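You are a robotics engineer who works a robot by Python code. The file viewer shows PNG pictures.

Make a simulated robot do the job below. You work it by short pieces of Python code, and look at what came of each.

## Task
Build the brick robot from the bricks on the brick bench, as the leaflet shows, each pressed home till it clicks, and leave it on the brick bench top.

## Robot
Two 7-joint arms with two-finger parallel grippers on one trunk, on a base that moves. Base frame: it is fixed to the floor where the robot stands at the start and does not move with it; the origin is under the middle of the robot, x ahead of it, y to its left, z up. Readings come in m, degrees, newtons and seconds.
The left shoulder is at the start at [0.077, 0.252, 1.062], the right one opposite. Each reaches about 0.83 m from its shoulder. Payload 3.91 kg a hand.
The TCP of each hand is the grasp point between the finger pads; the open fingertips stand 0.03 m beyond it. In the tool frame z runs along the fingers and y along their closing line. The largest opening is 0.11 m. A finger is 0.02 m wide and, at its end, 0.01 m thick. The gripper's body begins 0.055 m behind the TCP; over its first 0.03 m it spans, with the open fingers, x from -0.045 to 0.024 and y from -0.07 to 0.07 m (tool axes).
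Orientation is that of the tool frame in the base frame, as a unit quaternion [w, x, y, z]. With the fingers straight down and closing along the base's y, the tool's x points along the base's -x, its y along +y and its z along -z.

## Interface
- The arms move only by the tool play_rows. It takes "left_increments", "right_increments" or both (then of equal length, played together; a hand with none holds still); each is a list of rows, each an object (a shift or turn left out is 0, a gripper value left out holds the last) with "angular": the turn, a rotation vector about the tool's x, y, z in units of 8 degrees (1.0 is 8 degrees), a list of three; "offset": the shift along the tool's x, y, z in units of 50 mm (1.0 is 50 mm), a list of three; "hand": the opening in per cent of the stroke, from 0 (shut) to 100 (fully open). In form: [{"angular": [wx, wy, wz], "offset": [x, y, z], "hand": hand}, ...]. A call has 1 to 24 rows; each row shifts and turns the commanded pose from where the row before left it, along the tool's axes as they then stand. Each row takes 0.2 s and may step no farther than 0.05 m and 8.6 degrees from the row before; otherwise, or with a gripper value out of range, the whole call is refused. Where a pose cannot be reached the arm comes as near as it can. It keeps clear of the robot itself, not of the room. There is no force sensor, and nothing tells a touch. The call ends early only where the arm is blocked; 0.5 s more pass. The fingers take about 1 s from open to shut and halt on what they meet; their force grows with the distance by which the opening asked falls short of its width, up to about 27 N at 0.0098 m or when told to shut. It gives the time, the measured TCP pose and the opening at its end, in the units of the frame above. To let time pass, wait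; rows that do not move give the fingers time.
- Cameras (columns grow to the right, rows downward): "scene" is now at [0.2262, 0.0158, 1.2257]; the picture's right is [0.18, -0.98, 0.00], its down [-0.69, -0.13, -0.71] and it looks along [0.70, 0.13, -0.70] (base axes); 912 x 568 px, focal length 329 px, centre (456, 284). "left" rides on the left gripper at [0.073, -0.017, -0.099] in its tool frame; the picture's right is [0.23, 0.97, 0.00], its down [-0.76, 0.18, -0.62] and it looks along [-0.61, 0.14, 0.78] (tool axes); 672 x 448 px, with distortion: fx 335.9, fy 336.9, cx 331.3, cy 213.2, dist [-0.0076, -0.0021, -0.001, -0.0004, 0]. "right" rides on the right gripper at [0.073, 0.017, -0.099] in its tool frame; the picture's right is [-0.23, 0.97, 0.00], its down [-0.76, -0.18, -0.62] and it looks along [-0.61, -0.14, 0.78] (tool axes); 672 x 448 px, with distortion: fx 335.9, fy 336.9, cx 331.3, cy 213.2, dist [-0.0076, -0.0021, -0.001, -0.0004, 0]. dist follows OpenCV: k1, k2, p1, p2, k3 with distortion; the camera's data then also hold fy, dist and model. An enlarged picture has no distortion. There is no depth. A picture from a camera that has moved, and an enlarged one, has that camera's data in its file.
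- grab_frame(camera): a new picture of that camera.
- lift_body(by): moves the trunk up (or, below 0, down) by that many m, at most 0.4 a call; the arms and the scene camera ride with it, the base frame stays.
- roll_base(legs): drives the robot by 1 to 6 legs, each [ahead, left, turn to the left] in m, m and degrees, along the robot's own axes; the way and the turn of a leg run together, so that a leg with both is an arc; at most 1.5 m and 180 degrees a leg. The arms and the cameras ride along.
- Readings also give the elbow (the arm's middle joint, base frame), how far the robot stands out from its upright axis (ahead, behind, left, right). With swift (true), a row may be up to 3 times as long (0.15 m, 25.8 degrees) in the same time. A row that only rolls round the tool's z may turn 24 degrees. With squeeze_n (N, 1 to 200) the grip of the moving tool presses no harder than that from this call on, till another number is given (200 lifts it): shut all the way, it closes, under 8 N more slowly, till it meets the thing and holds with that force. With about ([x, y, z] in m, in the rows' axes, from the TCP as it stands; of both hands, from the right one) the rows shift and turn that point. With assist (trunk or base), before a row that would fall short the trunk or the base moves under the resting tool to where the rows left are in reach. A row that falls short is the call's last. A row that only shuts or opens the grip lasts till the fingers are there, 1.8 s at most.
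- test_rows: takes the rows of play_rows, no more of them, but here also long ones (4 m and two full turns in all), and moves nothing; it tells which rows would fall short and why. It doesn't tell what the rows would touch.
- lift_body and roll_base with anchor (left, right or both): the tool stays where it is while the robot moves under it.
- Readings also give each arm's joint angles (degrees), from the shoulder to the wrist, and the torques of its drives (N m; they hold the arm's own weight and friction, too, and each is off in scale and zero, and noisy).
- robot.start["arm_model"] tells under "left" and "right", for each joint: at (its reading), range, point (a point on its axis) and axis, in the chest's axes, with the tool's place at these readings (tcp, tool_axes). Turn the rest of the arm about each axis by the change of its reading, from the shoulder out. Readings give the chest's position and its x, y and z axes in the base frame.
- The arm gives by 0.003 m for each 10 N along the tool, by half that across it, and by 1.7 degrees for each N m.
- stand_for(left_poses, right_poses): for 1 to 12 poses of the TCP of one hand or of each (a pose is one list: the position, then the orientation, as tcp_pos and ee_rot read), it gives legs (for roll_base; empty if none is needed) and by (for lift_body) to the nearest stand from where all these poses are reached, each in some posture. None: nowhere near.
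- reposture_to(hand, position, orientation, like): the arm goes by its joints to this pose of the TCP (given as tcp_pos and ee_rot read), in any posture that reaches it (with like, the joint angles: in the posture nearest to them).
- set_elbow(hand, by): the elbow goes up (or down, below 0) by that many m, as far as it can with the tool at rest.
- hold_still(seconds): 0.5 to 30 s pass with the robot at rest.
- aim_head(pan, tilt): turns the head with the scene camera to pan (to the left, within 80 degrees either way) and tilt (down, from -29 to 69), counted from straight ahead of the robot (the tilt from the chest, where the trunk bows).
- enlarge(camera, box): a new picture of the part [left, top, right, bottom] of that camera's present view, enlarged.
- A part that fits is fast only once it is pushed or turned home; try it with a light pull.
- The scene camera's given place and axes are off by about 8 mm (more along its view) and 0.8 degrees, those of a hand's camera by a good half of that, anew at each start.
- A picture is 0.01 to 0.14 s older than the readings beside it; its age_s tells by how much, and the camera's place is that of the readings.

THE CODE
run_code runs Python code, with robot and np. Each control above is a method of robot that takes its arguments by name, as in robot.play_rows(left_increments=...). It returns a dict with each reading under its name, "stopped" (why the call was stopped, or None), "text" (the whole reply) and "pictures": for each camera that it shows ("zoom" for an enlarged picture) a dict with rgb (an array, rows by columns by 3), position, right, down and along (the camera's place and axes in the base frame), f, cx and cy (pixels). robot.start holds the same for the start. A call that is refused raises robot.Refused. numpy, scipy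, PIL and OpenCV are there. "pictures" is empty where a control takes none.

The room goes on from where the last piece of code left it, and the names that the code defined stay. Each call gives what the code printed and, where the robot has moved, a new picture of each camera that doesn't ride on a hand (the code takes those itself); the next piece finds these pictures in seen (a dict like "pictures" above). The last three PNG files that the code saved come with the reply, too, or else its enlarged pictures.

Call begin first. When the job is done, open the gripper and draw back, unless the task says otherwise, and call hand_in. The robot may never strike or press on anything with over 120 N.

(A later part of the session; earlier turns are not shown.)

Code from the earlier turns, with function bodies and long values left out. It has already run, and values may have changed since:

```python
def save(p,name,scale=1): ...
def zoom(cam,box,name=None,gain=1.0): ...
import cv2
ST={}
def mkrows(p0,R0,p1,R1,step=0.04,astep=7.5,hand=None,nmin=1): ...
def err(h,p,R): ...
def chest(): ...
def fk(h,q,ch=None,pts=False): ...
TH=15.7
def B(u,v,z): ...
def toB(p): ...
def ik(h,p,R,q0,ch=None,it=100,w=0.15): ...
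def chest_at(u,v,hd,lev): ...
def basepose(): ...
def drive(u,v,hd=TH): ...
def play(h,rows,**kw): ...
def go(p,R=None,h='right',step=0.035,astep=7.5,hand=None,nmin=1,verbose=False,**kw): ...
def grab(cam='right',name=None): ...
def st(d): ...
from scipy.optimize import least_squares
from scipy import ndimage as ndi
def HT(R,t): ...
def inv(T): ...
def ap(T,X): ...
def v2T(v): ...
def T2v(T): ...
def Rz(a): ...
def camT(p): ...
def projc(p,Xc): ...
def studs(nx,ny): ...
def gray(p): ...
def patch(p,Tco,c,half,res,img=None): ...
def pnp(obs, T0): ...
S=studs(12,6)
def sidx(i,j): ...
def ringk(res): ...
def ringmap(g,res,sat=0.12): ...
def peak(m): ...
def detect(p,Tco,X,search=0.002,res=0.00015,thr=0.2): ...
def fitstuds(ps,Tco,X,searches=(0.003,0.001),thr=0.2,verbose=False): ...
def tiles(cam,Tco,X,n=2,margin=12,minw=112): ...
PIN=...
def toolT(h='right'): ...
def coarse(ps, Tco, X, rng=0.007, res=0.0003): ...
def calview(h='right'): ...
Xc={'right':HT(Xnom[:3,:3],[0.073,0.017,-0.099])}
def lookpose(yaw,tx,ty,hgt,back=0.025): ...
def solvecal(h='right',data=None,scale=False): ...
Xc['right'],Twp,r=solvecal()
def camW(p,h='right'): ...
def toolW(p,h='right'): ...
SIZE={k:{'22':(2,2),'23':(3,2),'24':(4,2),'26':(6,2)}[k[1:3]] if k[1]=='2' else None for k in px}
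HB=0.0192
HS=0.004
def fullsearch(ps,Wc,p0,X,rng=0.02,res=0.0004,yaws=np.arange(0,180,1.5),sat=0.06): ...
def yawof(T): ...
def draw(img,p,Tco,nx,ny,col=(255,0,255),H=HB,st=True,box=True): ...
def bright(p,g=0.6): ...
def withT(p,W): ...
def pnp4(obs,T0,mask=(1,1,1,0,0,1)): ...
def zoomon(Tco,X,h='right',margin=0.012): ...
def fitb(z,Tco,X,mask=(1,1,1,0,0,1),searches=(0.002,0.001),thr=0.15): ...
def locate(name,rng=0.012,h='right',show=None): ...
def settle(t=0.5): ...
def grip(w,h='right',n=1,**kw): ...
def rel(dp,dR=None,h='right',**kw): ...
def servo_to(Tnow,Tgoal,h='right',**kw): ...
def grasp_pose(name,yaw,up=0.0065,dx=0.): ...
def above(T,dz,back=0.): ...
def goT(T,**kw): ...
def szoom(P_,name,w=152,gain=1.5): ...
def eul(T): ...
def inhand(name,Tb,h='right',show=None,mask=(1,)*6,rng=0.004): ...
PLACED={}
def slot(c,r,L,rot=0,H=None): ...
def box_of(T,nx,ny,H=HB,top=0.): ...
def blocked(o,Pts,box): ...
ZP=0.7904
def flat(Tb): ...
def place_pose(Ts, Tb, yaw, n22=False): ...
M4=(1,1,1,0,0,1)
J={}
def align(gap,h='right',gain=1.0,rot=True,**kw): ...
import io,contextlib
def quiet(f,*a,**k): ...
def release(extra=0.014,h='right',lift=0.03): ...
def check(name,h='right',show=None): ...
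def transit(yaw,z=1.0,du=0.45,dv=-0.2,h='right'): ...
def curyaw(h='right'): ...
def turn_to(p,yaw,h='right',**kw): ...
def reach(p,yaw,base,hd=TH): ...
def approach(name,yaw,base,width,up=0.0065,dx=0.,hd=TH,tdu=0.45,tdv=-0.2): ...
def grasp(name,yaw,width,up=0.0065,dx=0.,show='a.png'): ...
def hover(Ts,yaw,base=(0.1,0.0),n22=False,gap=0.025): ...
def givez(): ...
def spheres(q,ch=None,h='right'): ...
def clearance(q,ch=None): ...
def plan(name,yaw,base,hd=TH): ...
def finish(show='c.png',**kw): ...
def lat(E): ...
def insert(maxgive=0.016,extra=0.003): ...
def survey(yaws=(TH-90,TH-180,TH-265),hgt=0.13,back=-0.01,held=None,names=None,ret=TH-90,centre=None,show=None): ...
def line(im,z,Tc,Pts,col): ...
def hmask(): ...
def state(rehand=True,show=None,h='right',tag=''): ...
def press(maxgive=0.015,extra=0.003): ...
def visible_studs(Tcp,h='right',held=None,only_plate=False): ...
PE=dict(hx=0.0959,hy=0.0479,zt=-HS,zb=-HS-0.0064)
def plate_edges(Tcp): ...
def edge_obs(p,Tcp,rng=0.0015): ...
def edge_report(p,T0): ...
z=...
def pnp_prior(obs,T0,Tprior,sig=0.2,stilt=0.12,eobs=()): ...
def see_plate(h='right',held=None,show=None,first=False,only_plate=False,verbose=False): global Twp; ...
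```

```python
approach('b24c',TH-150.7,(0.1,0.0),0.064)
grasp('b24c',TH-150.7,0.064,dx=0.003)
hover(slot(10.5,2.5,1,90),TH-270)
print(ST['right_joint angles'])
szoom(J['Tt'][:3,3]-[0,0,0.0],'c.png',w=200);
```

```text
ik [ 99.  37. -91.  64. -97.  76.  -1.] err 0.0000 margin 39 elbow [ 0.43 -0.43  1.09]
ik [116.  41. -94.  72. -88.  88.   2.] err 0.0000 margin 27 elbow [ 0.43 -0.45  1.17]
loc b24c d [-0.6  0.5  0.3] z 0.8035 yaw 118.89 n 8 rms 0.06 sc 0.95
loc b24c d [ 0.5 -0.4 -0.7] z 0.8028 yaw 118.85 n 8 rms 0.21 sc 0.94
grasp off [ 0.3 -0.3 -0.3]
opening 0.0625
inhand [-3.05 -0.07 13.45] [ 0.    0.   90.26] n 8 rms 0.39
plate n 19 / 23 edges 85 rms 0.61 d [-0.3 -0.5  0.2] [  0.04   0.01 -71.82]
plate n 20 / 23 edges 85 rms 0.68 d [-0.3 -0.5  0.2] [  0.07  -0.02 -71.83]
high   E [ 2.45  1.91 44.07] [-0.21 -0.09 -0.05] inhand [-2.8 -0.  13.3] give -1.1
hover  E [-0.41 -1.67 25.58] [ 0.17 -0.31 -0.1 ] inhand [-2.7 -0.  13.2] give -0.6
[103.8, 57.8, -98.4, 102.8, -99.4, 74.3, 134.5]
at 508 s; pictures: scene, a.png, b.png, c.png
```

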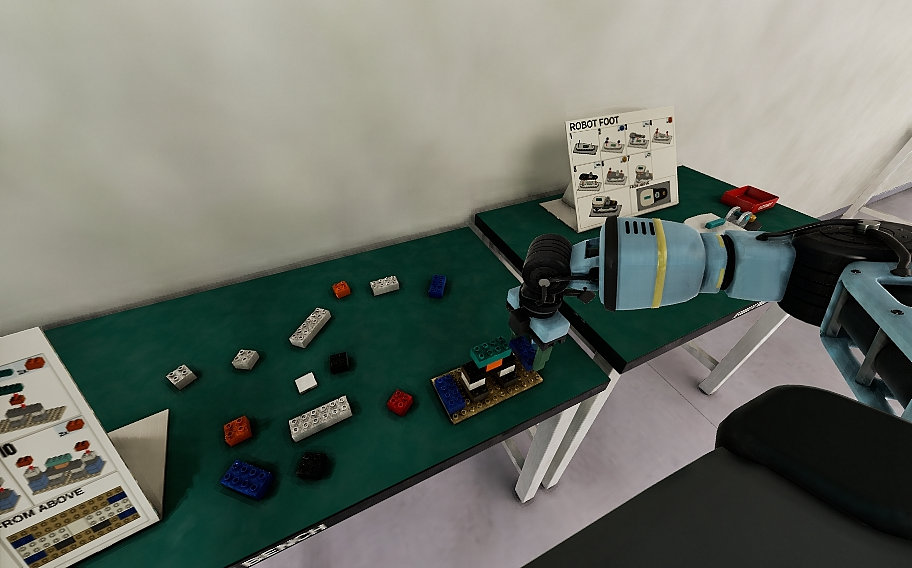

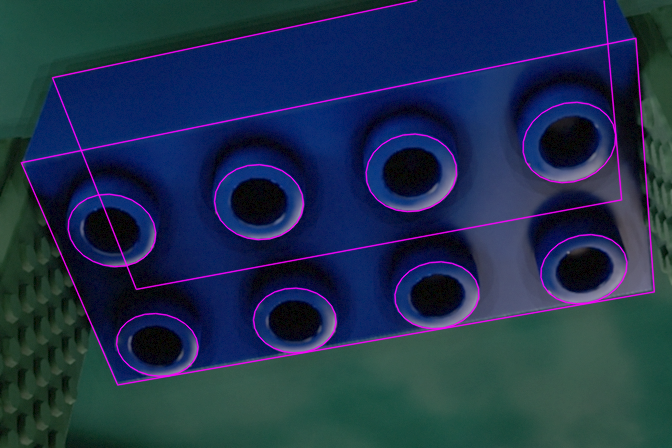

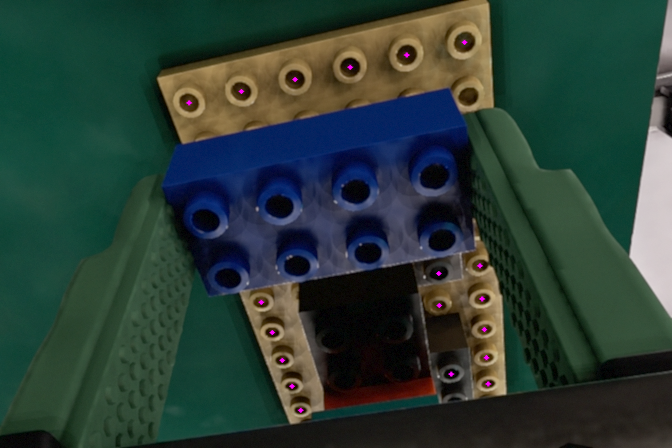

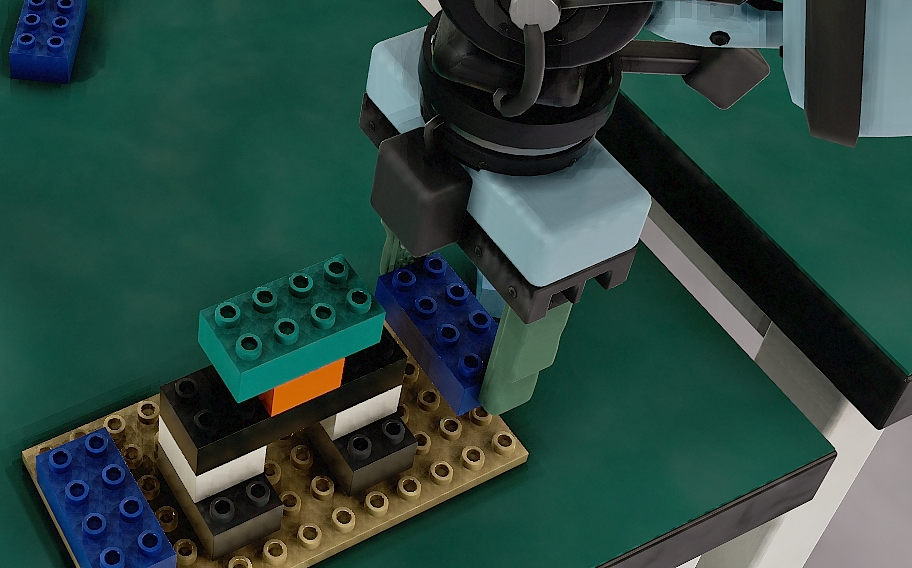

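```python
finish()
```

```text
plate n 9 / 9 edges 46 rms 1.19 d [-0.1 -0.  -0.4] [ -0.01   0.02 -71.91]
10     E [-0.22  0.43  9.94] [0.02 0.31 0.42] inhand [-2.7  0.  13.2] give -0.7
plate n 11 / 11 edges 44 rms 0.61 d [-0.4 -0.2  0.9] [  0.04  -0.03 -71.87]
6      E [-0.34  0.24  6.62] [0.01 0.29 0.4 ] inhand [-2.7 -0.  13.2] give -0.0
plate n 10 / 10 edges 43 rms 1.19 d [-0.4  0.1  0.4] [  0.01   0.15 -71.85]
3      E [-1.25  0.58  4.09] [-0.06  0.21  0.42] inhand [-2.7  0.  13.2] give 0.6
plate n 8 / 8 edges 43 rms 0.68 d [0.1 0.5 0.4] [  0.    -0.03 -71.81]
slide  E [-0.02  0.    3.48] [0.   0.22 0.16] inhand [-2.8  0.  13.3] give 0.6
plate n 8 / 8 edges 43 rms 0.71 d [0.1 0.5 0.3] [  0.01  -0.05 -71.81]
p0     E [ 0.   -0.04  3.17] [0.02 0.2  0.09] inhand [-2.7  0.  13.2] give 2.8
plate n 8 / 8 edges 42 rms 0.66 d [-0.1  0.1  0.1] [ -0.04   0.01 -71.81]
p1     E [-0.04 -0.04  3.09] [-0.05  0.14  0.11] inhand [-2.7  0.  13.2] give 5.1
plate n 8 / 8 edges 44 rms 0.86 d [-0.3 -0.1 -0.2] [  0.07   0.1  -71.82]
p2     E [ 0.   -0.07  2.9 ] [-0.    0.25  0.16] inhand [-2.7  0.  13.2] give 7.4
plate n 7 / 7 edges 42 rms 0.83 d [-0.4  0.5  0.4] [ -0.06   0.17 -71.78]
p3     E [ 0.05 -0.07  0.04] [0.05 0.3  0.12] inhand [-2.7  0.  13.2] give 7.1
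plate n 7 / 7 edges 41 rms 0.84 d [-0.3  0.5  0.5] [ -0.04   0.17 -71.77]
more   E [ 0.05 -0.02 -0.06] [-0.02  0.25  0.13] inhand [-2.7  0.  13.2] give 10.0
plate n 7 / 7 edges 42 rms 0.83 d [-0.5  0.8  0.1] [  0.02   0.07 -71.69]
unload E [ 0.04 -0.01 -0.04] [-0.04  0.24  0.11] inhand [-2.7  0.  13.2] give 0.7
home True
plate n 25 / 27 edges 128 rms 1.05 d [-0.2  0.5 -0.2] [  0.     0.04 -71.7 ]
check b24c [ 0.02 -0.07  0.09] yaw 0.01 n 8 rms 0.20
at 522 s; pictures: scene, a.png, c.png
```

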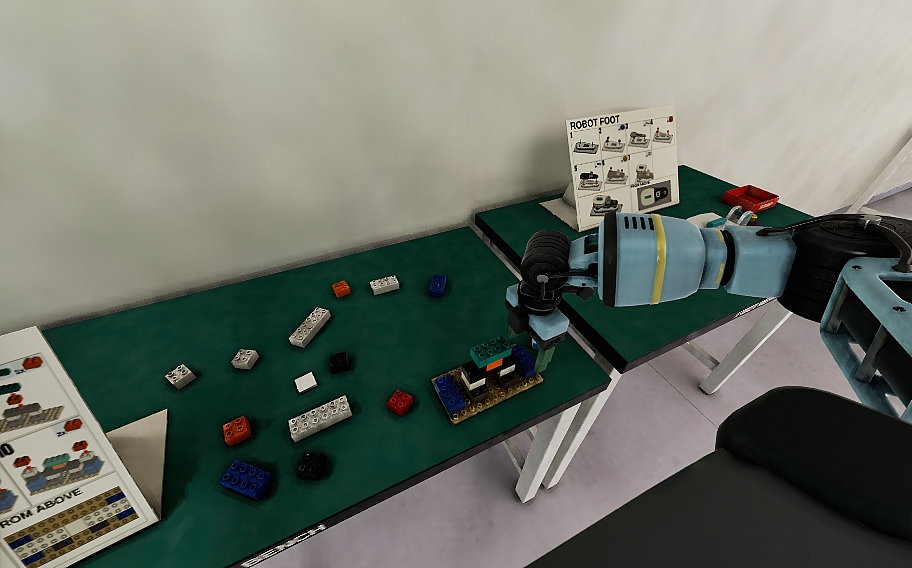

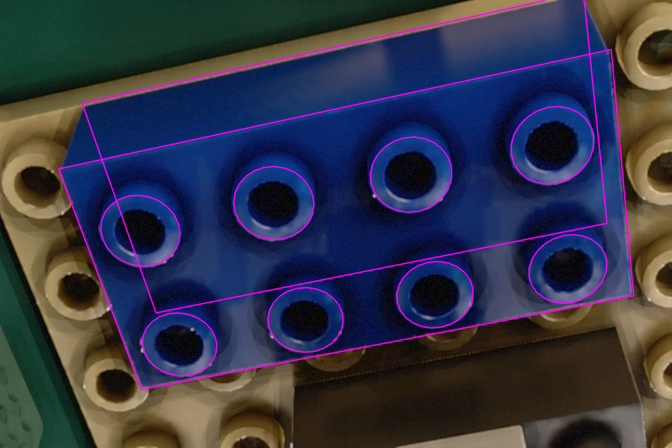

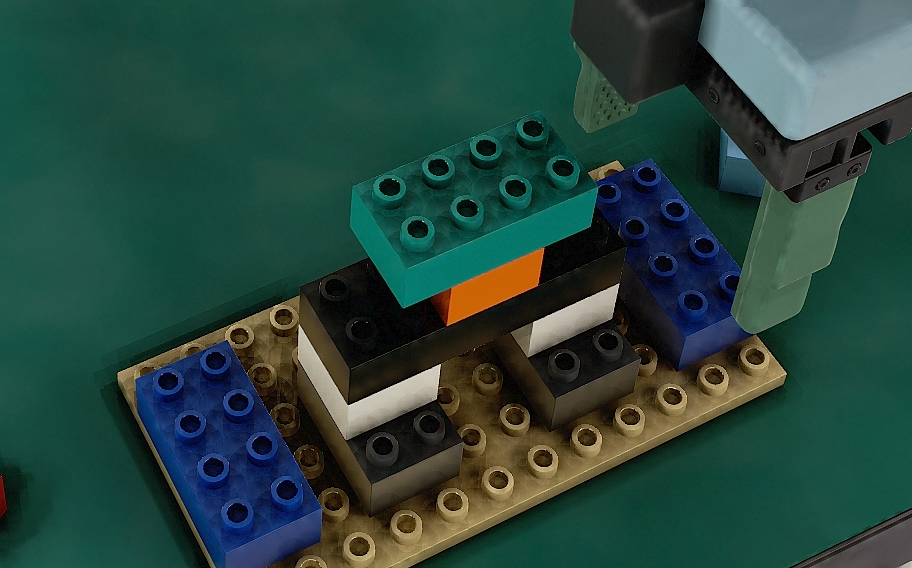

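```python
_sp=see_plate
def see_plate(*a,**k):
    if k.get('verbose'): return _sp(*a,**k)
    b=io.StringIO()
    with contextlib.redirect_stdout(b): r=_sp(*a,**k)
    t=b.getvalue()
    if t and (float(t.split('rms')[1].split()[0])>1.6 or int(t.split()[2])<6): print(t,end='')
    return r
approach('b24a',TH-122.2,(0.22,0.0),0.064)
grasp('b24a',TH-122.2,0.064,dx=0.001)
hover(slot(10.5,2.5,2,90),TH-270)
finish()
```

```text
ik [100.  25. -92.  53. -96.  76. -29.] err 0.0000 margin 39 elbow [ 0.59 -0.37  1.08]
ik [116.  29. -95.  62. -87.  87. -26.] err 0.0000 margin 28 elbow [ 0.59 -0.39  1.17]
base [0.2225 0.0008] 16.0
loc b24a d [-0.9  0.9 -0.2] z 0.8030 yaw 148.20 n 8 rms 0.06 sc 0.95
loc b24a d [ 1.7 -0.9  0.4] z 0.8035 yaw 148.37 n 8 rms 0.12 sc 0.95
grasp off [ 0.  -0.4  0.3]
opening 0.0625
inhand [-1.51 -0.23 13.04] [ 0.    0.   89.79] n 8 rms 0.40
base [0.0989 0.0014] 15.7
plate n 16 / 20 edges 98 rms 0.25 d [0.2 0.3 0.5] [  0.15   0.07 -71.66]
high   E [-1.64 -1.4  45.57] [-0.2   0.41 -0.28] inhand [-1.4 -0.1 13. ] give 0.5
hover  E [ 0.01 -0.24 24.44] [ 0.09 -0.27  0.19] inhand [-1.3 -0.1 12.9] give -0.1
10     E [ 0.14  0.57 10.35] [ 0.05 -0.27  0.15] inhand [-1.3 -0.1 13. ] give 0.3
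6      E [0.71 0.2  5.3 ] [ 0.03 -0.34  0.14] inhand [-1.3 -0.1 13. ] give -0.4
6b     E [-0.12  0.51  6.36] [ 0.01 -0.3   0.12] inhand [-1.3 -0.1 13. ] give 0.6
3      E [0.11 0.13 3.58] [-0.   -0.34  0.01] inhand [-1.3 -0.1 12.9] give 0.8
p0     E [0.11 0.13 3.15] [-0.   -0.36 -0.04] inhand [-1.3 -0.1 12.9] give 2.9
p1     E [0.08 0.1  2.95] [ 0.09 -0.44 -0.01] inhand [-1.3 -0.1 13. ] give 5.2
p2     E [0.05 0.09 2.79] [ 0.09 -0.49 -0.03] inhand [-1.3 -0.1 12.9] give 7.5
p3     E [0.05 0.09 2.54] [ 0.07 -0.52 -0.01] inhand [-1.3 -0.1 12.9] give 9.8
p4     E [ 0.12  0.12 -0.24] [ 0.06 -0.41 -0.06] inhand [-1.3 -0.1 12.9] give 9.5
more   E [ 0.12  0.11 -0.25] [ 0.07 -0.42 -0.05] inhand [-1.3 -0.1 12.9] give 12.5
unload E [ 0.12  0.11 -0.25] [ 0.08 -0.4  -0.02] inhand [-1.3 -0.1 13. ] give 0.7
home True
check b24a [ 0.04 -0.03 -0.08] yaw 0.13 n 8 rms 0.24
at 571 s; pictures: scene, b.png, a.png, c.png
```

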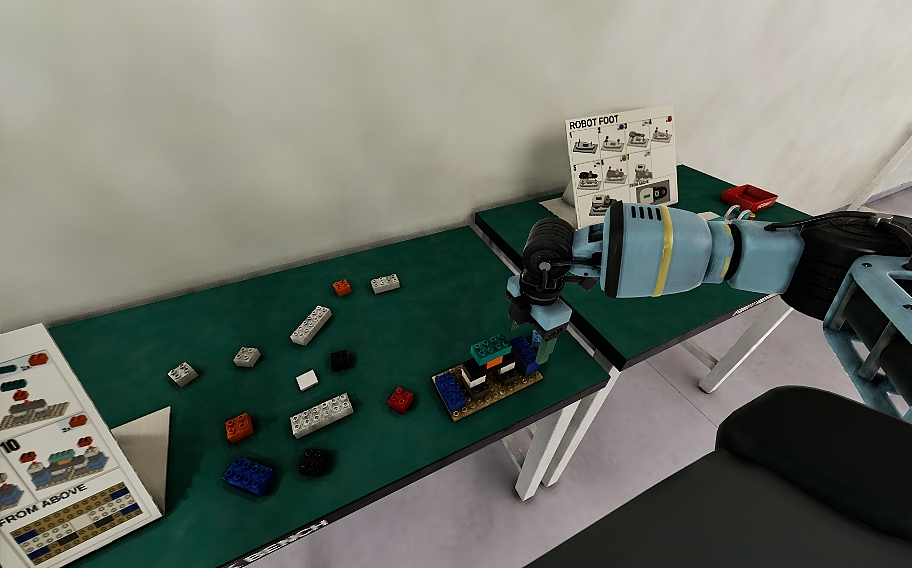

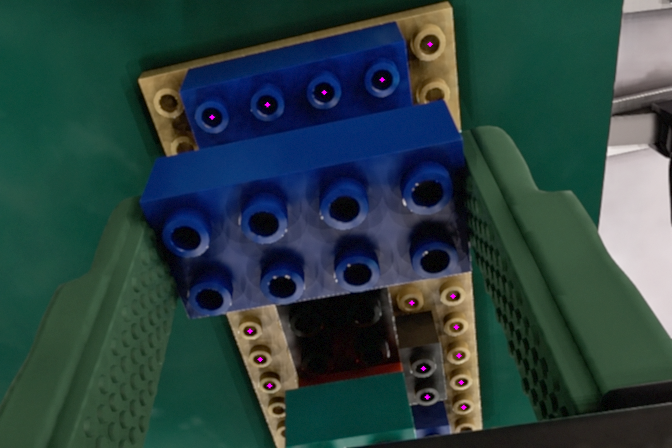

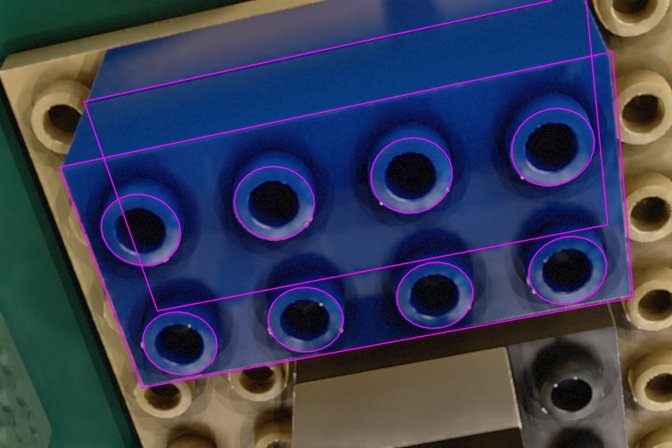

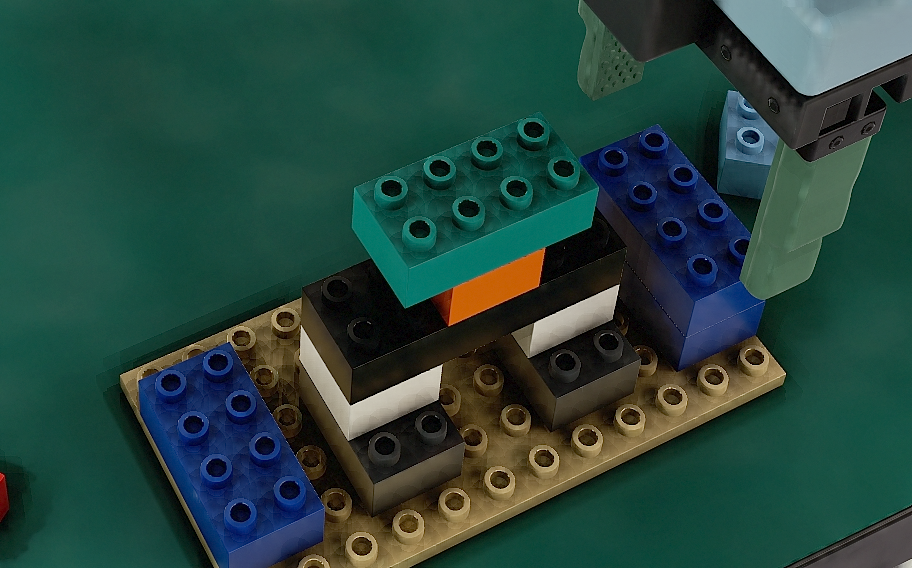

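```python
plan('b24d',TH-41.2,(0.1,0.25))
approach('b24d',TH-41.2,(0.1,0.25),0.064);print(clearance(ST['right_joint angles']))
grasp('b24d',TH-41.2,0.064,dx=0.001)
hover(slot(0.5,2.5,2,90),TH-90)
finish()
```

```text
b24d -41 (0.1, 0.25) 0 [(np.float64(0.0), 38, np.float64(97.0), np.float64(-63.0), (np.float64(0.049), 'body', np.float64(0.445))), (np.float64(0.0), 30, np.float64(103.0), np.float64(-62.0), (np.float64(0.108), 'body', np.float64(0.445)))]
ik [ 101.   24.  -99.   97. -104.   77.  -63.] err 0.0000 margin 38 elbow [ 0.47 -0.11  1.08]
ik [119.  26. -97. 103. -87.  84. -62.] err 0.0000 margin 31 elbow [ 0.47 -0.12  1.19]
base [0.0934 0.2459] 15.8
(np.float64(0.061), 'body', np.float64(0.442))
loc b24d d [-0.2 -0.5 -0.2] z 0.8030 yaw 48.78 n 8 rms 0.06 sc 0.95
loc b24d d [-0.5  0.4  0.6] z 0.8035 yaw 48.76 n 8 rms 0.19 sc 0.93
grasp off [ 0.3  0.4 -0.4]
opening 0.0625
inhand [-1.21 -0.04 13.86] [ -0.     0.   -89.75] n 8 rms 0.62
base [0.1044 0.0022] 15.9
plate n 21 / 24 edges 95 rms 0.31 d [-1.5  0.9  0.9] [ -0.01  -0.01 -71.56]
high   E [-1.47  0.79 44.25] [ 0.16 -0.24 -0.47] inhand [-1.1 -0.1 13.7] give -0.9
hover  E [ 0.22 -0.07 25.29] [-0.05  0.46  0.05] inhand [-1.1 -0.1 13.6] give -0.7
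10     E [ 0.28  0.11 10.59] [ 0.1  -0.19  0.03] inhand [-1.1 -0.1 13.6] give -0.1
6      E [-0.12 -0.71  5.53] [ 0.09 -0.2   0.02] inhand [-1.  -0.1 13.6] give -0.6
6b     E [0.32 0.25 5.48] [ 0.09 -0.19  0.05] inhand [-1.1 -0.1 13.6] give -0.6
3      E [ 0.91 -0.19  4.01] [ 0.11 -0.16  0.05] inhand [-1.1 -0.1 13.6] give -0.0
slide  E [ 0.95 -0.19  4.  ] [ 0.15 -0.09  0.07] inhand [-1.1 -0.1 13.6] give 0.5
slide  E [-0.02 -0.01  3.21] [ 0.02 -0.13  0.03] inhand [-1.  -0.1 13.6] give 0.2
p0     E [-0.12  0.04  3.13] [-0.05 -0.32  0.05] inhand [-1.  -0.1 13.6] give 2.6
p1     E [-0.15  0.04  3.  ] [-0.07 -0.38  0.05] inhand [-1.1 -0.1 13.6] give 5.0
p2     E [-0.28  0.09  2.85] [-0.09 -0.52  0.05] inhand [-1.  -0.1 13.6] give 7.3
p3     E [-0.27  0.08  2.61] [-0.11 -0.55  0.07] inhand [-1.1 -0.1 13.6] give 9.6
p4     E [-0.23  0.05  0.01] [ 0.04 -0.46  0.09] inhand [-1.  -0.1 13.6] give 9.4
more   E [-0.24 -0.01 -0.05] [ 0.16 -0.48  0.09] inhand [-1.  -0.1 13.6] give 12.4
unload E [-0.23  0.01 -0.01] [ 0.16 -0.46  0.08] inhand [-1.  -0.1 13.5] give 0.7
home True
check b24d [-0.03  0.07  0.03] yaw -0.03 n 8 rms 0.14
at 622 s; pictures: scene, b.png, a.png, c.png
```

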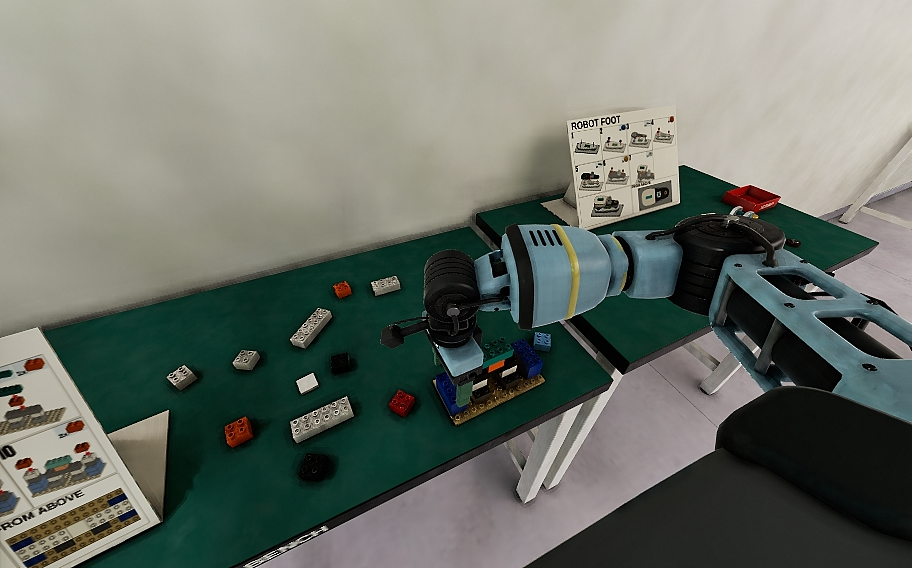

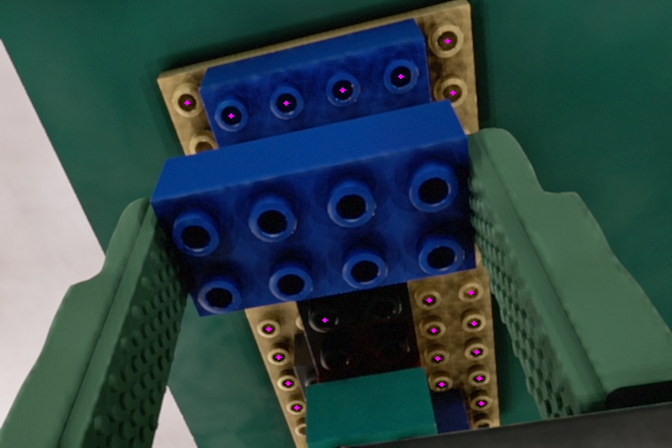

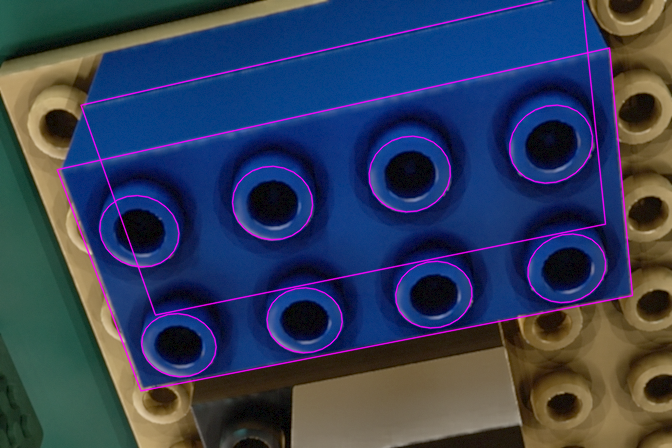

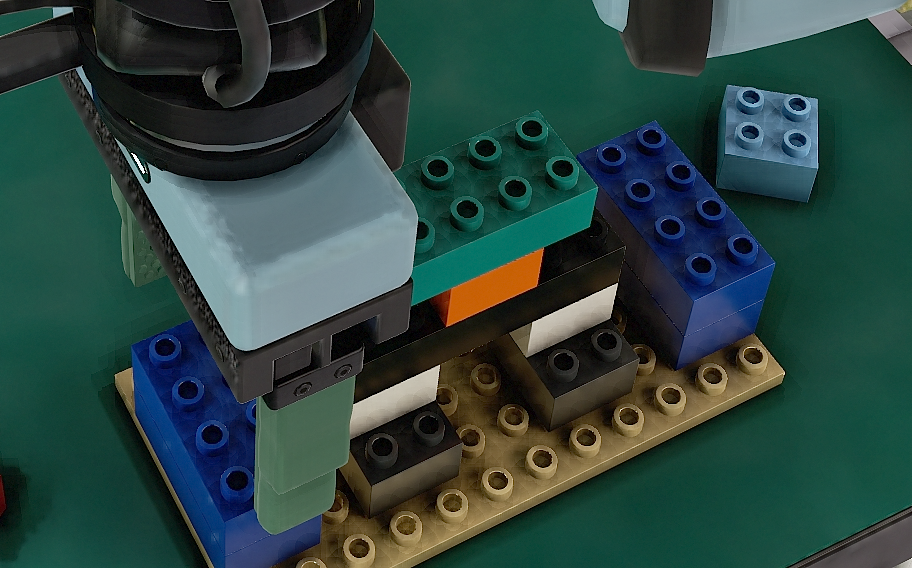

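```python
approach('k22b',TH-29.2,(0.1,0.15),0.032)
grasp('k22b',TH-29.2,0.032)
hover(slot(0.5,2.5,3),TH-90,n22=True)
inhand(J['name'],J['Tb'],mask=M4,show='c.png');
```

```text
ik [ 101.   23. -100.  100. -105.   77.  -71.] err 0.0000 margin 38 elbow [ 0.47 -0.21  1.08]
ik [119.  25. -97. 107. -87.  84. -70.] err 0.0000 margin 31 elbow [ 0.47 -0.22  1.19]
base [0.0992 0.1474] 15.8
loc k22b d [-0.2 -0.5  0.7] z 0.8039 yaw 61.52 n 4 rms 0.04 sc 0.76
loc k22b d [-0.2  0.6 -0.7] z 0.8031 yaw 61.61 n 4 rms 0.08 sc 0.76
grasp off [-0.5 -0.2 -0.4]
opening 0.0304
inhand [ 0.36 -0.02 13.54] [ -0.   -0.  -89.9] n 4 rms 0.59
base [ 0.0984 -0.003 ] 15.7
plate n 14 / 16 edges 95 rms 0.98 d [-1.1  1.3  1. ] [  0.26  -0.06 -71.56]
high   E [-1.95 -1.59 45.57] [ 0.04  0.12 -0.33] inhand [ 0.1 -0.1 13.9] give 0.9
hover  E [ 1.48  0.34 24.  ] [0.14 0.07 0.13] inhand [ 0.  -0.2 14. ] give 0.0
inhand [ 0.08 -0.15 13.94] [  0.     0.   -90.07] n 4 rms 0.37
at 648 s; pictures: scene, a.png, b.png, c.png
```

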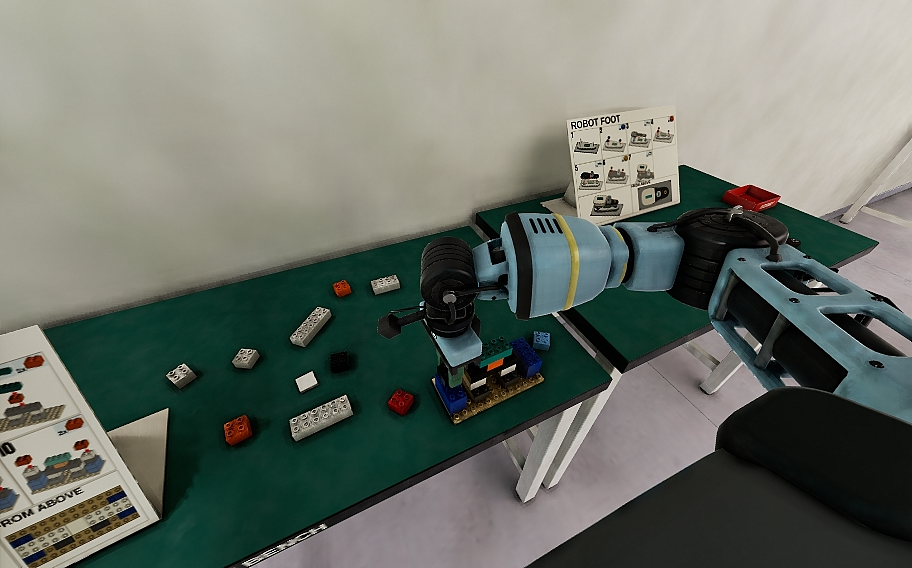

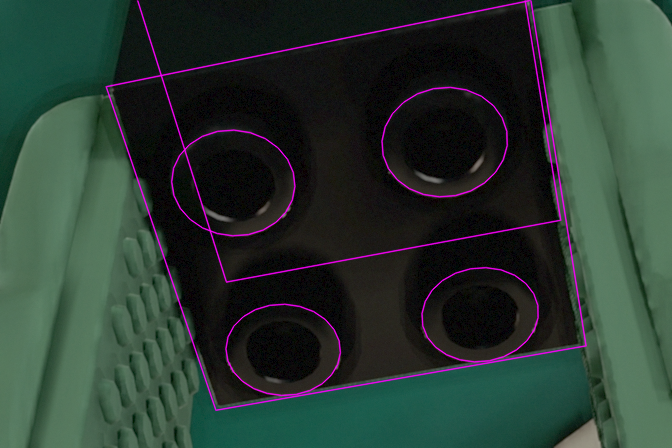

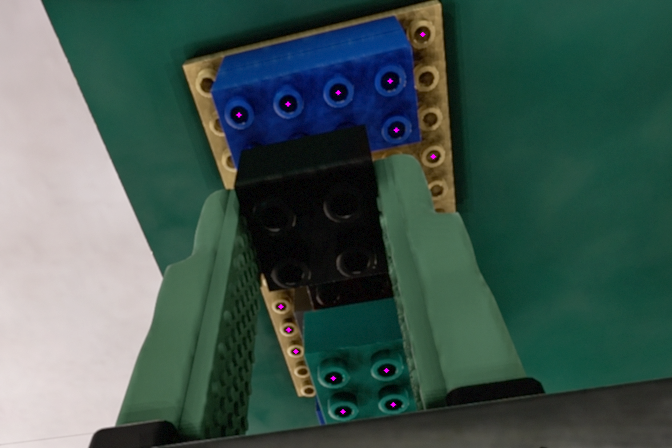

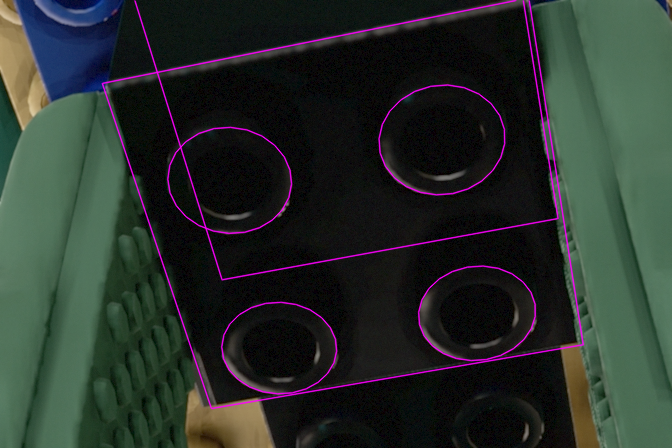

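```python
finish()
```

```text
10     E [ 1.01 -0.98  9.7 ] [0.13 0.12 0.1 ] inhand [ 0.2 -0.1 13.9] give -0.4
6      E [0.54 0.47 5.75] [0.18 0.12 0.11] inhand [ 0.2 -0.1 13.8] give -0.7
6b     E [0.6  0.36 5.69] [0.15 0.16 0.13] inhand [ 0.2 -0.1 13.9] give -0.7
3      E [-0.    0.01  3.58] [0.06 0.06 0.23] inhand [ 0.2 -0.1 13.8] give -0.6
p0     E [ 0.04 -0.18  2.92] [ 0.13 -0.1   0.19] inhand [ 0.1 -0.2 13.9] give 1.4
p1     E [-0.09 -0.12  2.4 ] [ 0.05 -0.38  0.05] inhand [ 0.1 -0.2 13.9] give 3.4
p2     E [ 0.02 -0.04 -0.  ] [ 0.02 -0.15  0.15] inhand [ 0.2 -0.2 13.9] give 3.4
more   E [-0.11 -0.09 -0.06] [ 0.08 -0.28  0.15] inhand [ 0.1 -0.1 13.9] give 6.4
unload E [-0.11 -0.05 -0.  ] [ 0.04 -0.25  0.1 ] inhand [ 0.1 -0.1 13.9] give 0.7
home True
check k22b [-0.    0.08  0.15] yaw 0.10 n 4 rms 0.09
at 660 s; pictures: scene, a.png, c.png
```

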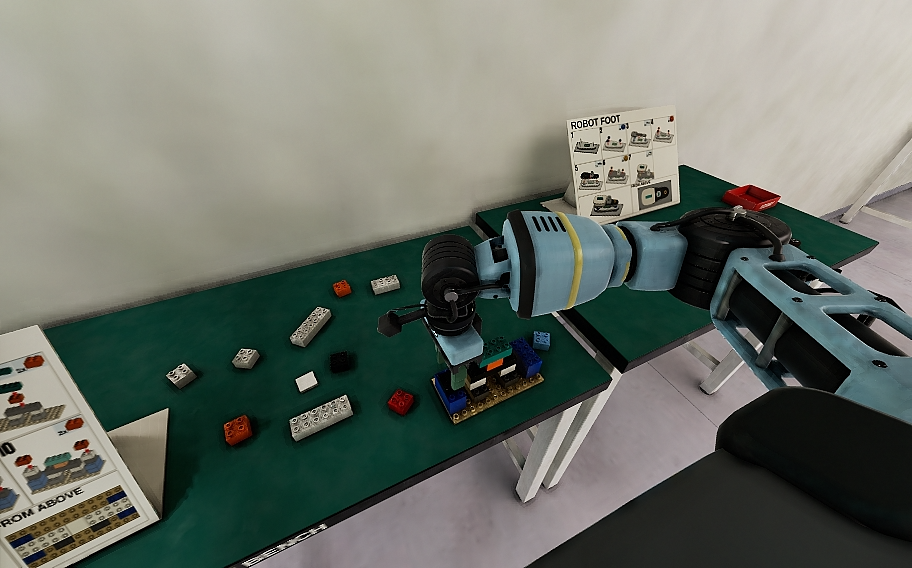

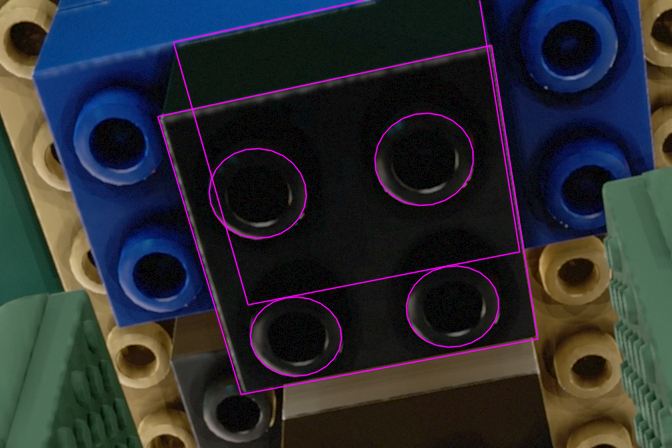

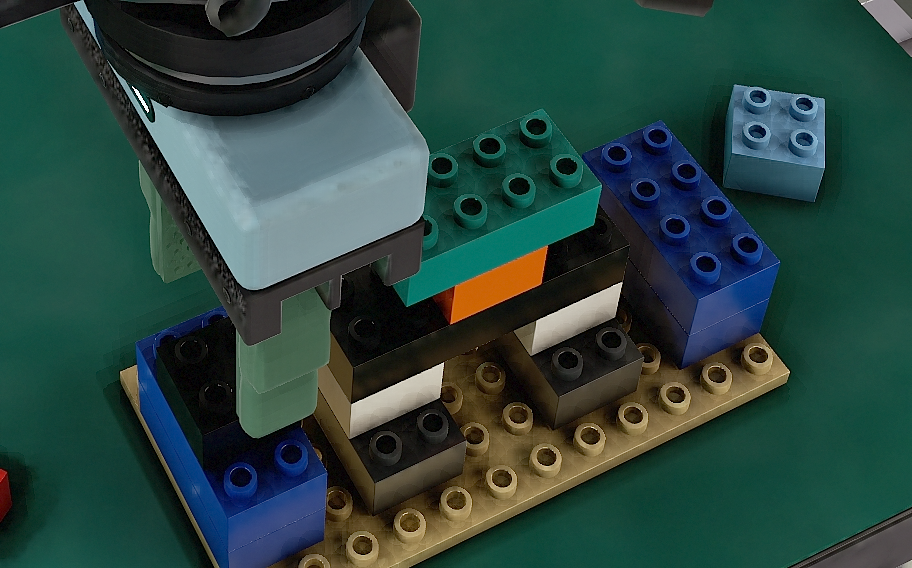

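```python
approach('k22a',TH-96.7,(0.15,0.1),0.032)
grasp('k22a',TH-96.7,0.032)
hover(slot(10.5,2.5,3),TH-270,n22=True)
finish()
```

```text
ik [101.  16. -96.  68. -99.  77. -29.] err 0.0000 margin 38 elbow [ 0.53 -0.21  1.08]
ik [118.  18. -96.  76. -85.  86. -26.] err 0.0000 margin 29 elbow [ 0.54 -0.23  1.18]
base [0.1478 0.1038] 15.8
loc k22a d [-0.1  0.9  0.9] z 0.8041 yaw -6.49 n 4 rms 0.08 sc 0.74
loc k22a d [-0.2  0.2 -0.6] z 0.8035 yaw -6.44 n 4 rms 0.06 sc 0.69
grasp off [ 0.1  0.4 -0.4]
opening 0.0311
inhand [ 0.17 -0.19 13.8 ] [  0.    0.  -90.1] n 4 rms 0.31
base [ 0.1081 -0.0049] 15.8
plate n 13 / 15 edges 94 rms 3.86 d [ 1.  -0.1  0.3] [  0.11   0.13 -71.58]
high   E [ 0.24 -1.55 45.68] [-0.12 -0.29 -0.03] inhand [ 0.7 -0.  12.9] give -0.2
hover  E [-0.16 -0.95 25.32] [0.23 0.21 0.39] inhand [ 0.7 -0.  13. ] give 0.2
10     E [-0.33 -0.26  9.2 ] [ 0.15  0.08 -0.17] inhand [ 0.8 -0.  12.9] give -0.7
6      E [0.08 0.81 6.17] [ 0.07  0.03 -0.11] inhand [ 0.8 -0.  12.9] give -0.5
6b     E [1.18 0.22 6.08] [ 0.09  0.17 -0.13] inhand [ 0.7 -0.  12.9] give -0.5
6b     E [-0.75  0.26  6.12] [ 0.08  0.09 -0.08] inhand [ 0.8 -0.  12.9] give -0.4
6b     E [-0.68  0.22  6.04] [ 0.14  0.13 -0.12] inhand [ 0.7 -0.1 13. ] give -0.2
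6b     E [0.71 0.76 6.04] [ 0.13  0.14 -0.15] inhand [ 0.7 -0.1 13. ] give -0.3
6b     E [ 0.4  -0.15  6.09] [ 0.14  0.24 -0.13] inhand [ 0.8 -0.  12.9] give -0.3
3      E [-0.13  0.1   3.86] [ 0.14  0.21 -0.01] inhand [ 0.8 -0.  12.9] give 0.2
slide  E [-0.13  0.06  3.78] [0.15 0.21 0.04] inhand [ 0.7 -0.  12.9] give 0.7
slide  E [-0.17  0.14  3.48] [0.1  0.2  0.07] inhand [ 0.8 -0.  12.9] give 0.8
p0     E [-0.26  0.1   3.36] [0.13 0.15 0.04] inhand [ 0.8 -0.  12.9] give 3.2
p1     E [-0.23  0.1   1.45] [0.17 0.18 0.06] inhand [ 0.8 -0.  12.9] give 3.8
p2     E [-0.07  0.12  0.68] [ 0.16  0.26 -0.07] inhand [ 0.8 -0.  12.8] give 5.5
more   E [-0.1   0.14  0.63] [ 0.09  0.27 -0.07] inhand [ 0.8 -0.  12.8] give 8.4
unload E [-0.11  0.16  0.59] [0.05 0.24 0.08] inhand [ 0.8 -0.  12.8] give 0.7
home True
check k22a [-0.03 -0.17 -0.26] yaw 0.09 n 4 rms 0.34
at 706 s; pictures: scene, b.png, a.png, c.png
```

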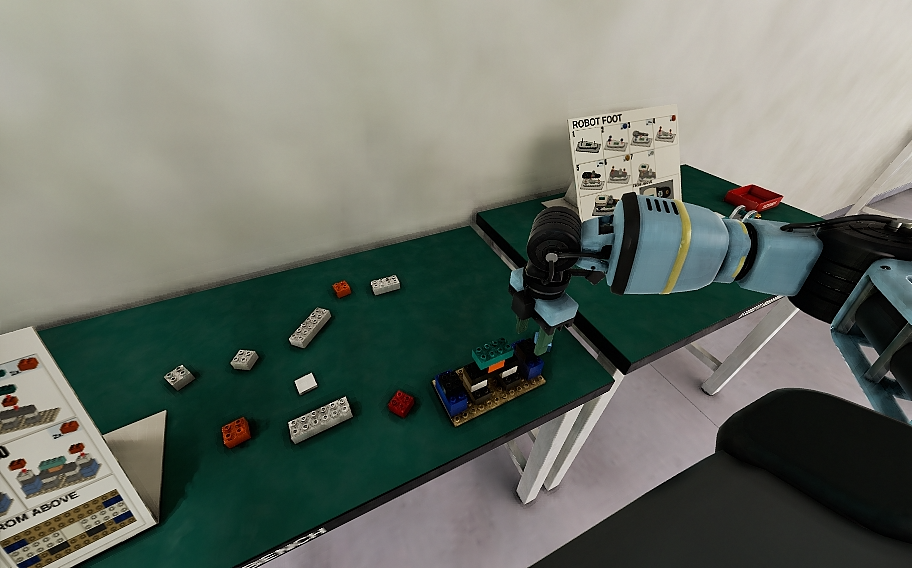

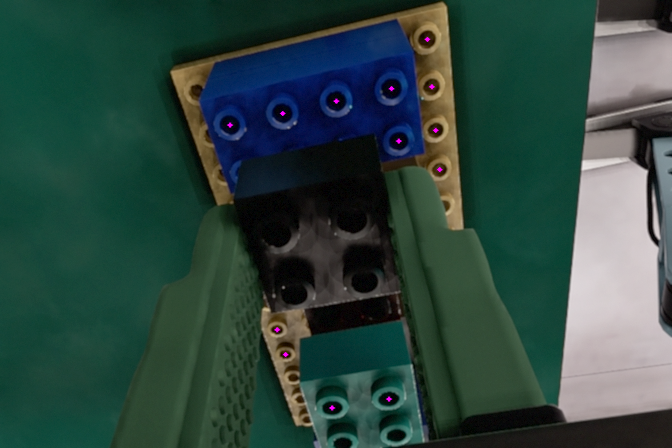

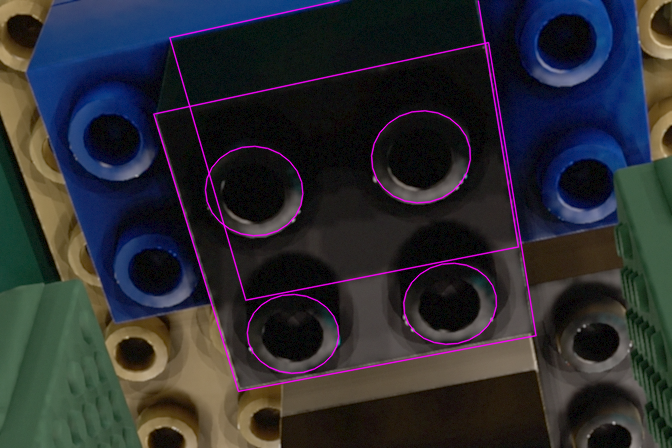

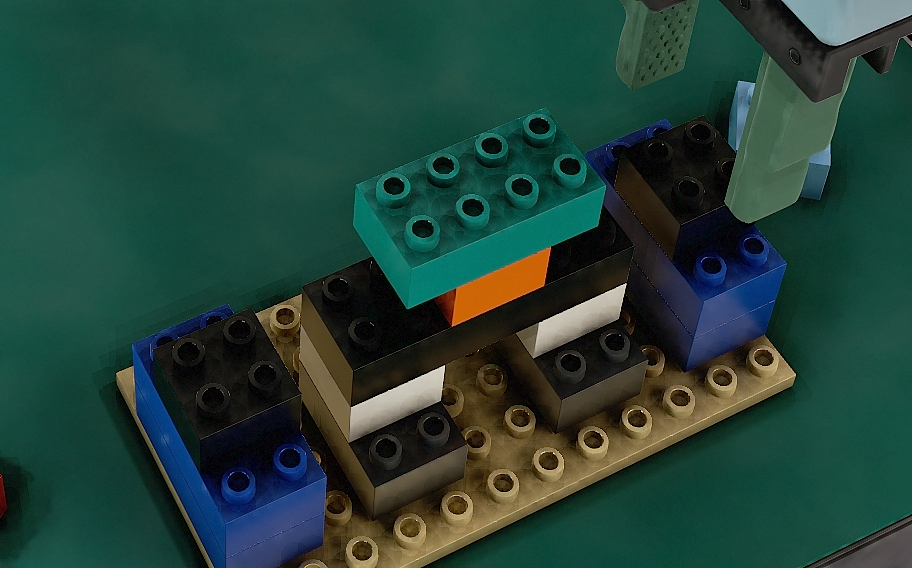

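```python
for y in(TH-56.2,TH-146.2):
    for b,hd in[((0.3,0.25),0),((0.3,0.2),0),((0.28,0.2),20)]: plan('w22a',y,b,TH+hd)
plan('w22b',TH-119.2,(0.27,0.22))
approach('w22b',TH-119.2,(0.27,0.22),0.032);print(clearance(ST['right_joint angles']))
grasp('w22b',TH-119.2,0.032)
hover(slot(0.5,2.5,4),TH-90,n22=True)
finish()
```

```text
w22a -56 (0.3, 0.25) 0 [(np.float64(0.0), 24, np.float64(69.0), np.float64(-54.0), (np.float64(0.019), 'cam', np.float64(0.194))), (np.float64(0.0), 26, np.float64(76.0), np.float64(-52.0), (np.float64(0.029), 'body', np.float64(0.194)))]
w22a -56 (0.3, 0.2) 0 [(np.float64(0.0), 15, np.float64(58.0), np.float64(-56.0), (np.float64(0.019), 'cam', np.float64(0.194))), (np.float64(0.0), 17, np.float64(66.0), np.float64(-53.0), (np.float64(0.029), 'body', np.float64(0.194)))]
w22a -56 (0.28, 0.2) 20 [(np.float64(0.0), 38, np.float64(82.0), np.float64(-41.0), (np.float64(0.019), 'cam', np.float64(0.194))), (np.float64(0.0), 29, np.float64(89.0), np.float64(-39.0), (np.float64(0.029), 'body', np.float64(0.194)))]
w22a -146 (0.3, 0.25) 0 [(np.float64(0.0), 24, np.float64(69.0), np.float64(36.0), (np.float64(0.002), 'body', np.float64(0.175))), (np.float64(0.0), 26, np.float64(76.0), np.float64(38.0), (np.float64(0.015), 'body', np.float64(0.175)))]
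w22a -146 (0.3, 0.2) 0 [(np.float64(0.0), 15, np.float64(58.0), np.float64(34.0), (np.float64(0.002), 'body', np.float64(0.175))), (np.float64(0.0), 17, np.float64(66.0), np.float64(37.0), (np.float64(0.015), 'body', np.float64(0.175)))]
w22a -146 (0.28, 0.2) 20 [(np.float64(0.0), 38, np.float64(82.0), np.float64(49.0), (np.float64(0.002), 'body', np.float64(0.175))), (np.float64(0.0), 29, np.float64(89.0), np.float64(51.0), (np.float64(0.015), 'body', np.float64(0.175)))]
w22b -119 (0.27, 0.22) 0 [(np.float64(0.0), 35, np.float64(74.0), np.float64(3.0), (np.float64(0.089), 'fore', np.float64(0.202))), (np.float64(0.0), 29, np.float64(81.0), np.float64(5.0), (np.float64(0.066), 'body', np.float64(0.202)))]
ik [ 101.   12.  -98.   74. -100.   77.    3.] err 0.0000 margin 35 elbow [ 0.65 -0.07  1.08]
ik [118.  15. -97.  81. -85.  85.   5.] err 0.0000 margin 30 elbow [ 0.66 -0.09  1.18]
base [0.2618 0.2217] 16.1
(np.float64(0.082), 'body', np.float64(0.203))
loc w22b d [0.4 0.1 0.1] z 0.8033 yaw 60.19 n 4 rms 0.05 sc 0.95
loc w22b d [-0.2 -0.2 -0.1] z 0.8032 yaw 60.11 n 4 rms 0.19 sc 0.92
grasp off [0.1 0.5 0.6]
opening 0.0305
inhand [ 0.55 -0.11 12.4 ] [-0.    0.    0.16] n 4 rms 0.47
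base [ 0.093 -0.003] 15.8
plate n 16 / 16 edges 99 rms 0.62 d [-0.7 -0.2  0.9] [  0.17   0.06 -71.76]
high   E [ 0.18 -2.04 42.9 ] [ 0.34 -0.15 -0.45] inhand [ 0.6 -0.1 12.6] give -1.9
hover  E [-0.11 -0.04 25.69] [-0.14  0.04  0.07] inhand [ 0.6 -0.1 12.5] give -1.3
10     E [0.94 0.99 9.68] [-0.44  0.08  0.02] inhand [ 0.6 -0.1 12.5] give -1.6
6      E [-0.11  1.02  5.57] [ 0.17 -0.15  0.05] inhand [ 0.6 -0.1 12.5] give -2.1
6b     E [ 0.23 -0.55  6.51] [ 0.27 -0.19  0.01] inhand [ 0.6 -0.1 12.5] give -1.1
3      E [-0.2  -0.12  3.57] [ 0.3  -0.21  0.16] inhand [ 0.6 -0.1 12.5] give -1.0
p0     E [-0.22 -0.2   3.18] [ 0.3  -0.24  0.16] inhand [ 0.6 -0.1 12.5] give 1.2
p1     E [-0.15  0.03  2.85] [ 0.13 -0.21  0.17] inhand [ 0.6 -0.1 12.5] give 3.3
p2     E [-0.18  0.21  0.41] [-0.05 -0.34  0.24] inhand [ 0.6 -0.1 12.5] give 3.4
more   E [-0.19  0.3   0.11] [-0.3  -0.24  0.2 ] inhand [ 0.7 -0.1 12.4] give 6.0
more   E [-0.15 -0.06 -0.05] [-0.05 -0.17  0.16] inhand [ 0.7 -0.1 12.5] give 8.9
more   E [-0.1   0.23 -0.03] [-0.24 -0.16  0.18] inhand [ 0.6 -0.1 12.5] give 11.9
unload E [-0.17  0.12  0.04] [-0.1  -0.29  0.2 ] inhand [ 0.7 -0.1 12.4] give 0.7
home True
check w22b [ 0.05 -0.05 -0.05] yaw 0.25 n 4 rms 0.11
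at 750 s; pictures: scene, b.png, a.png, c.png
```

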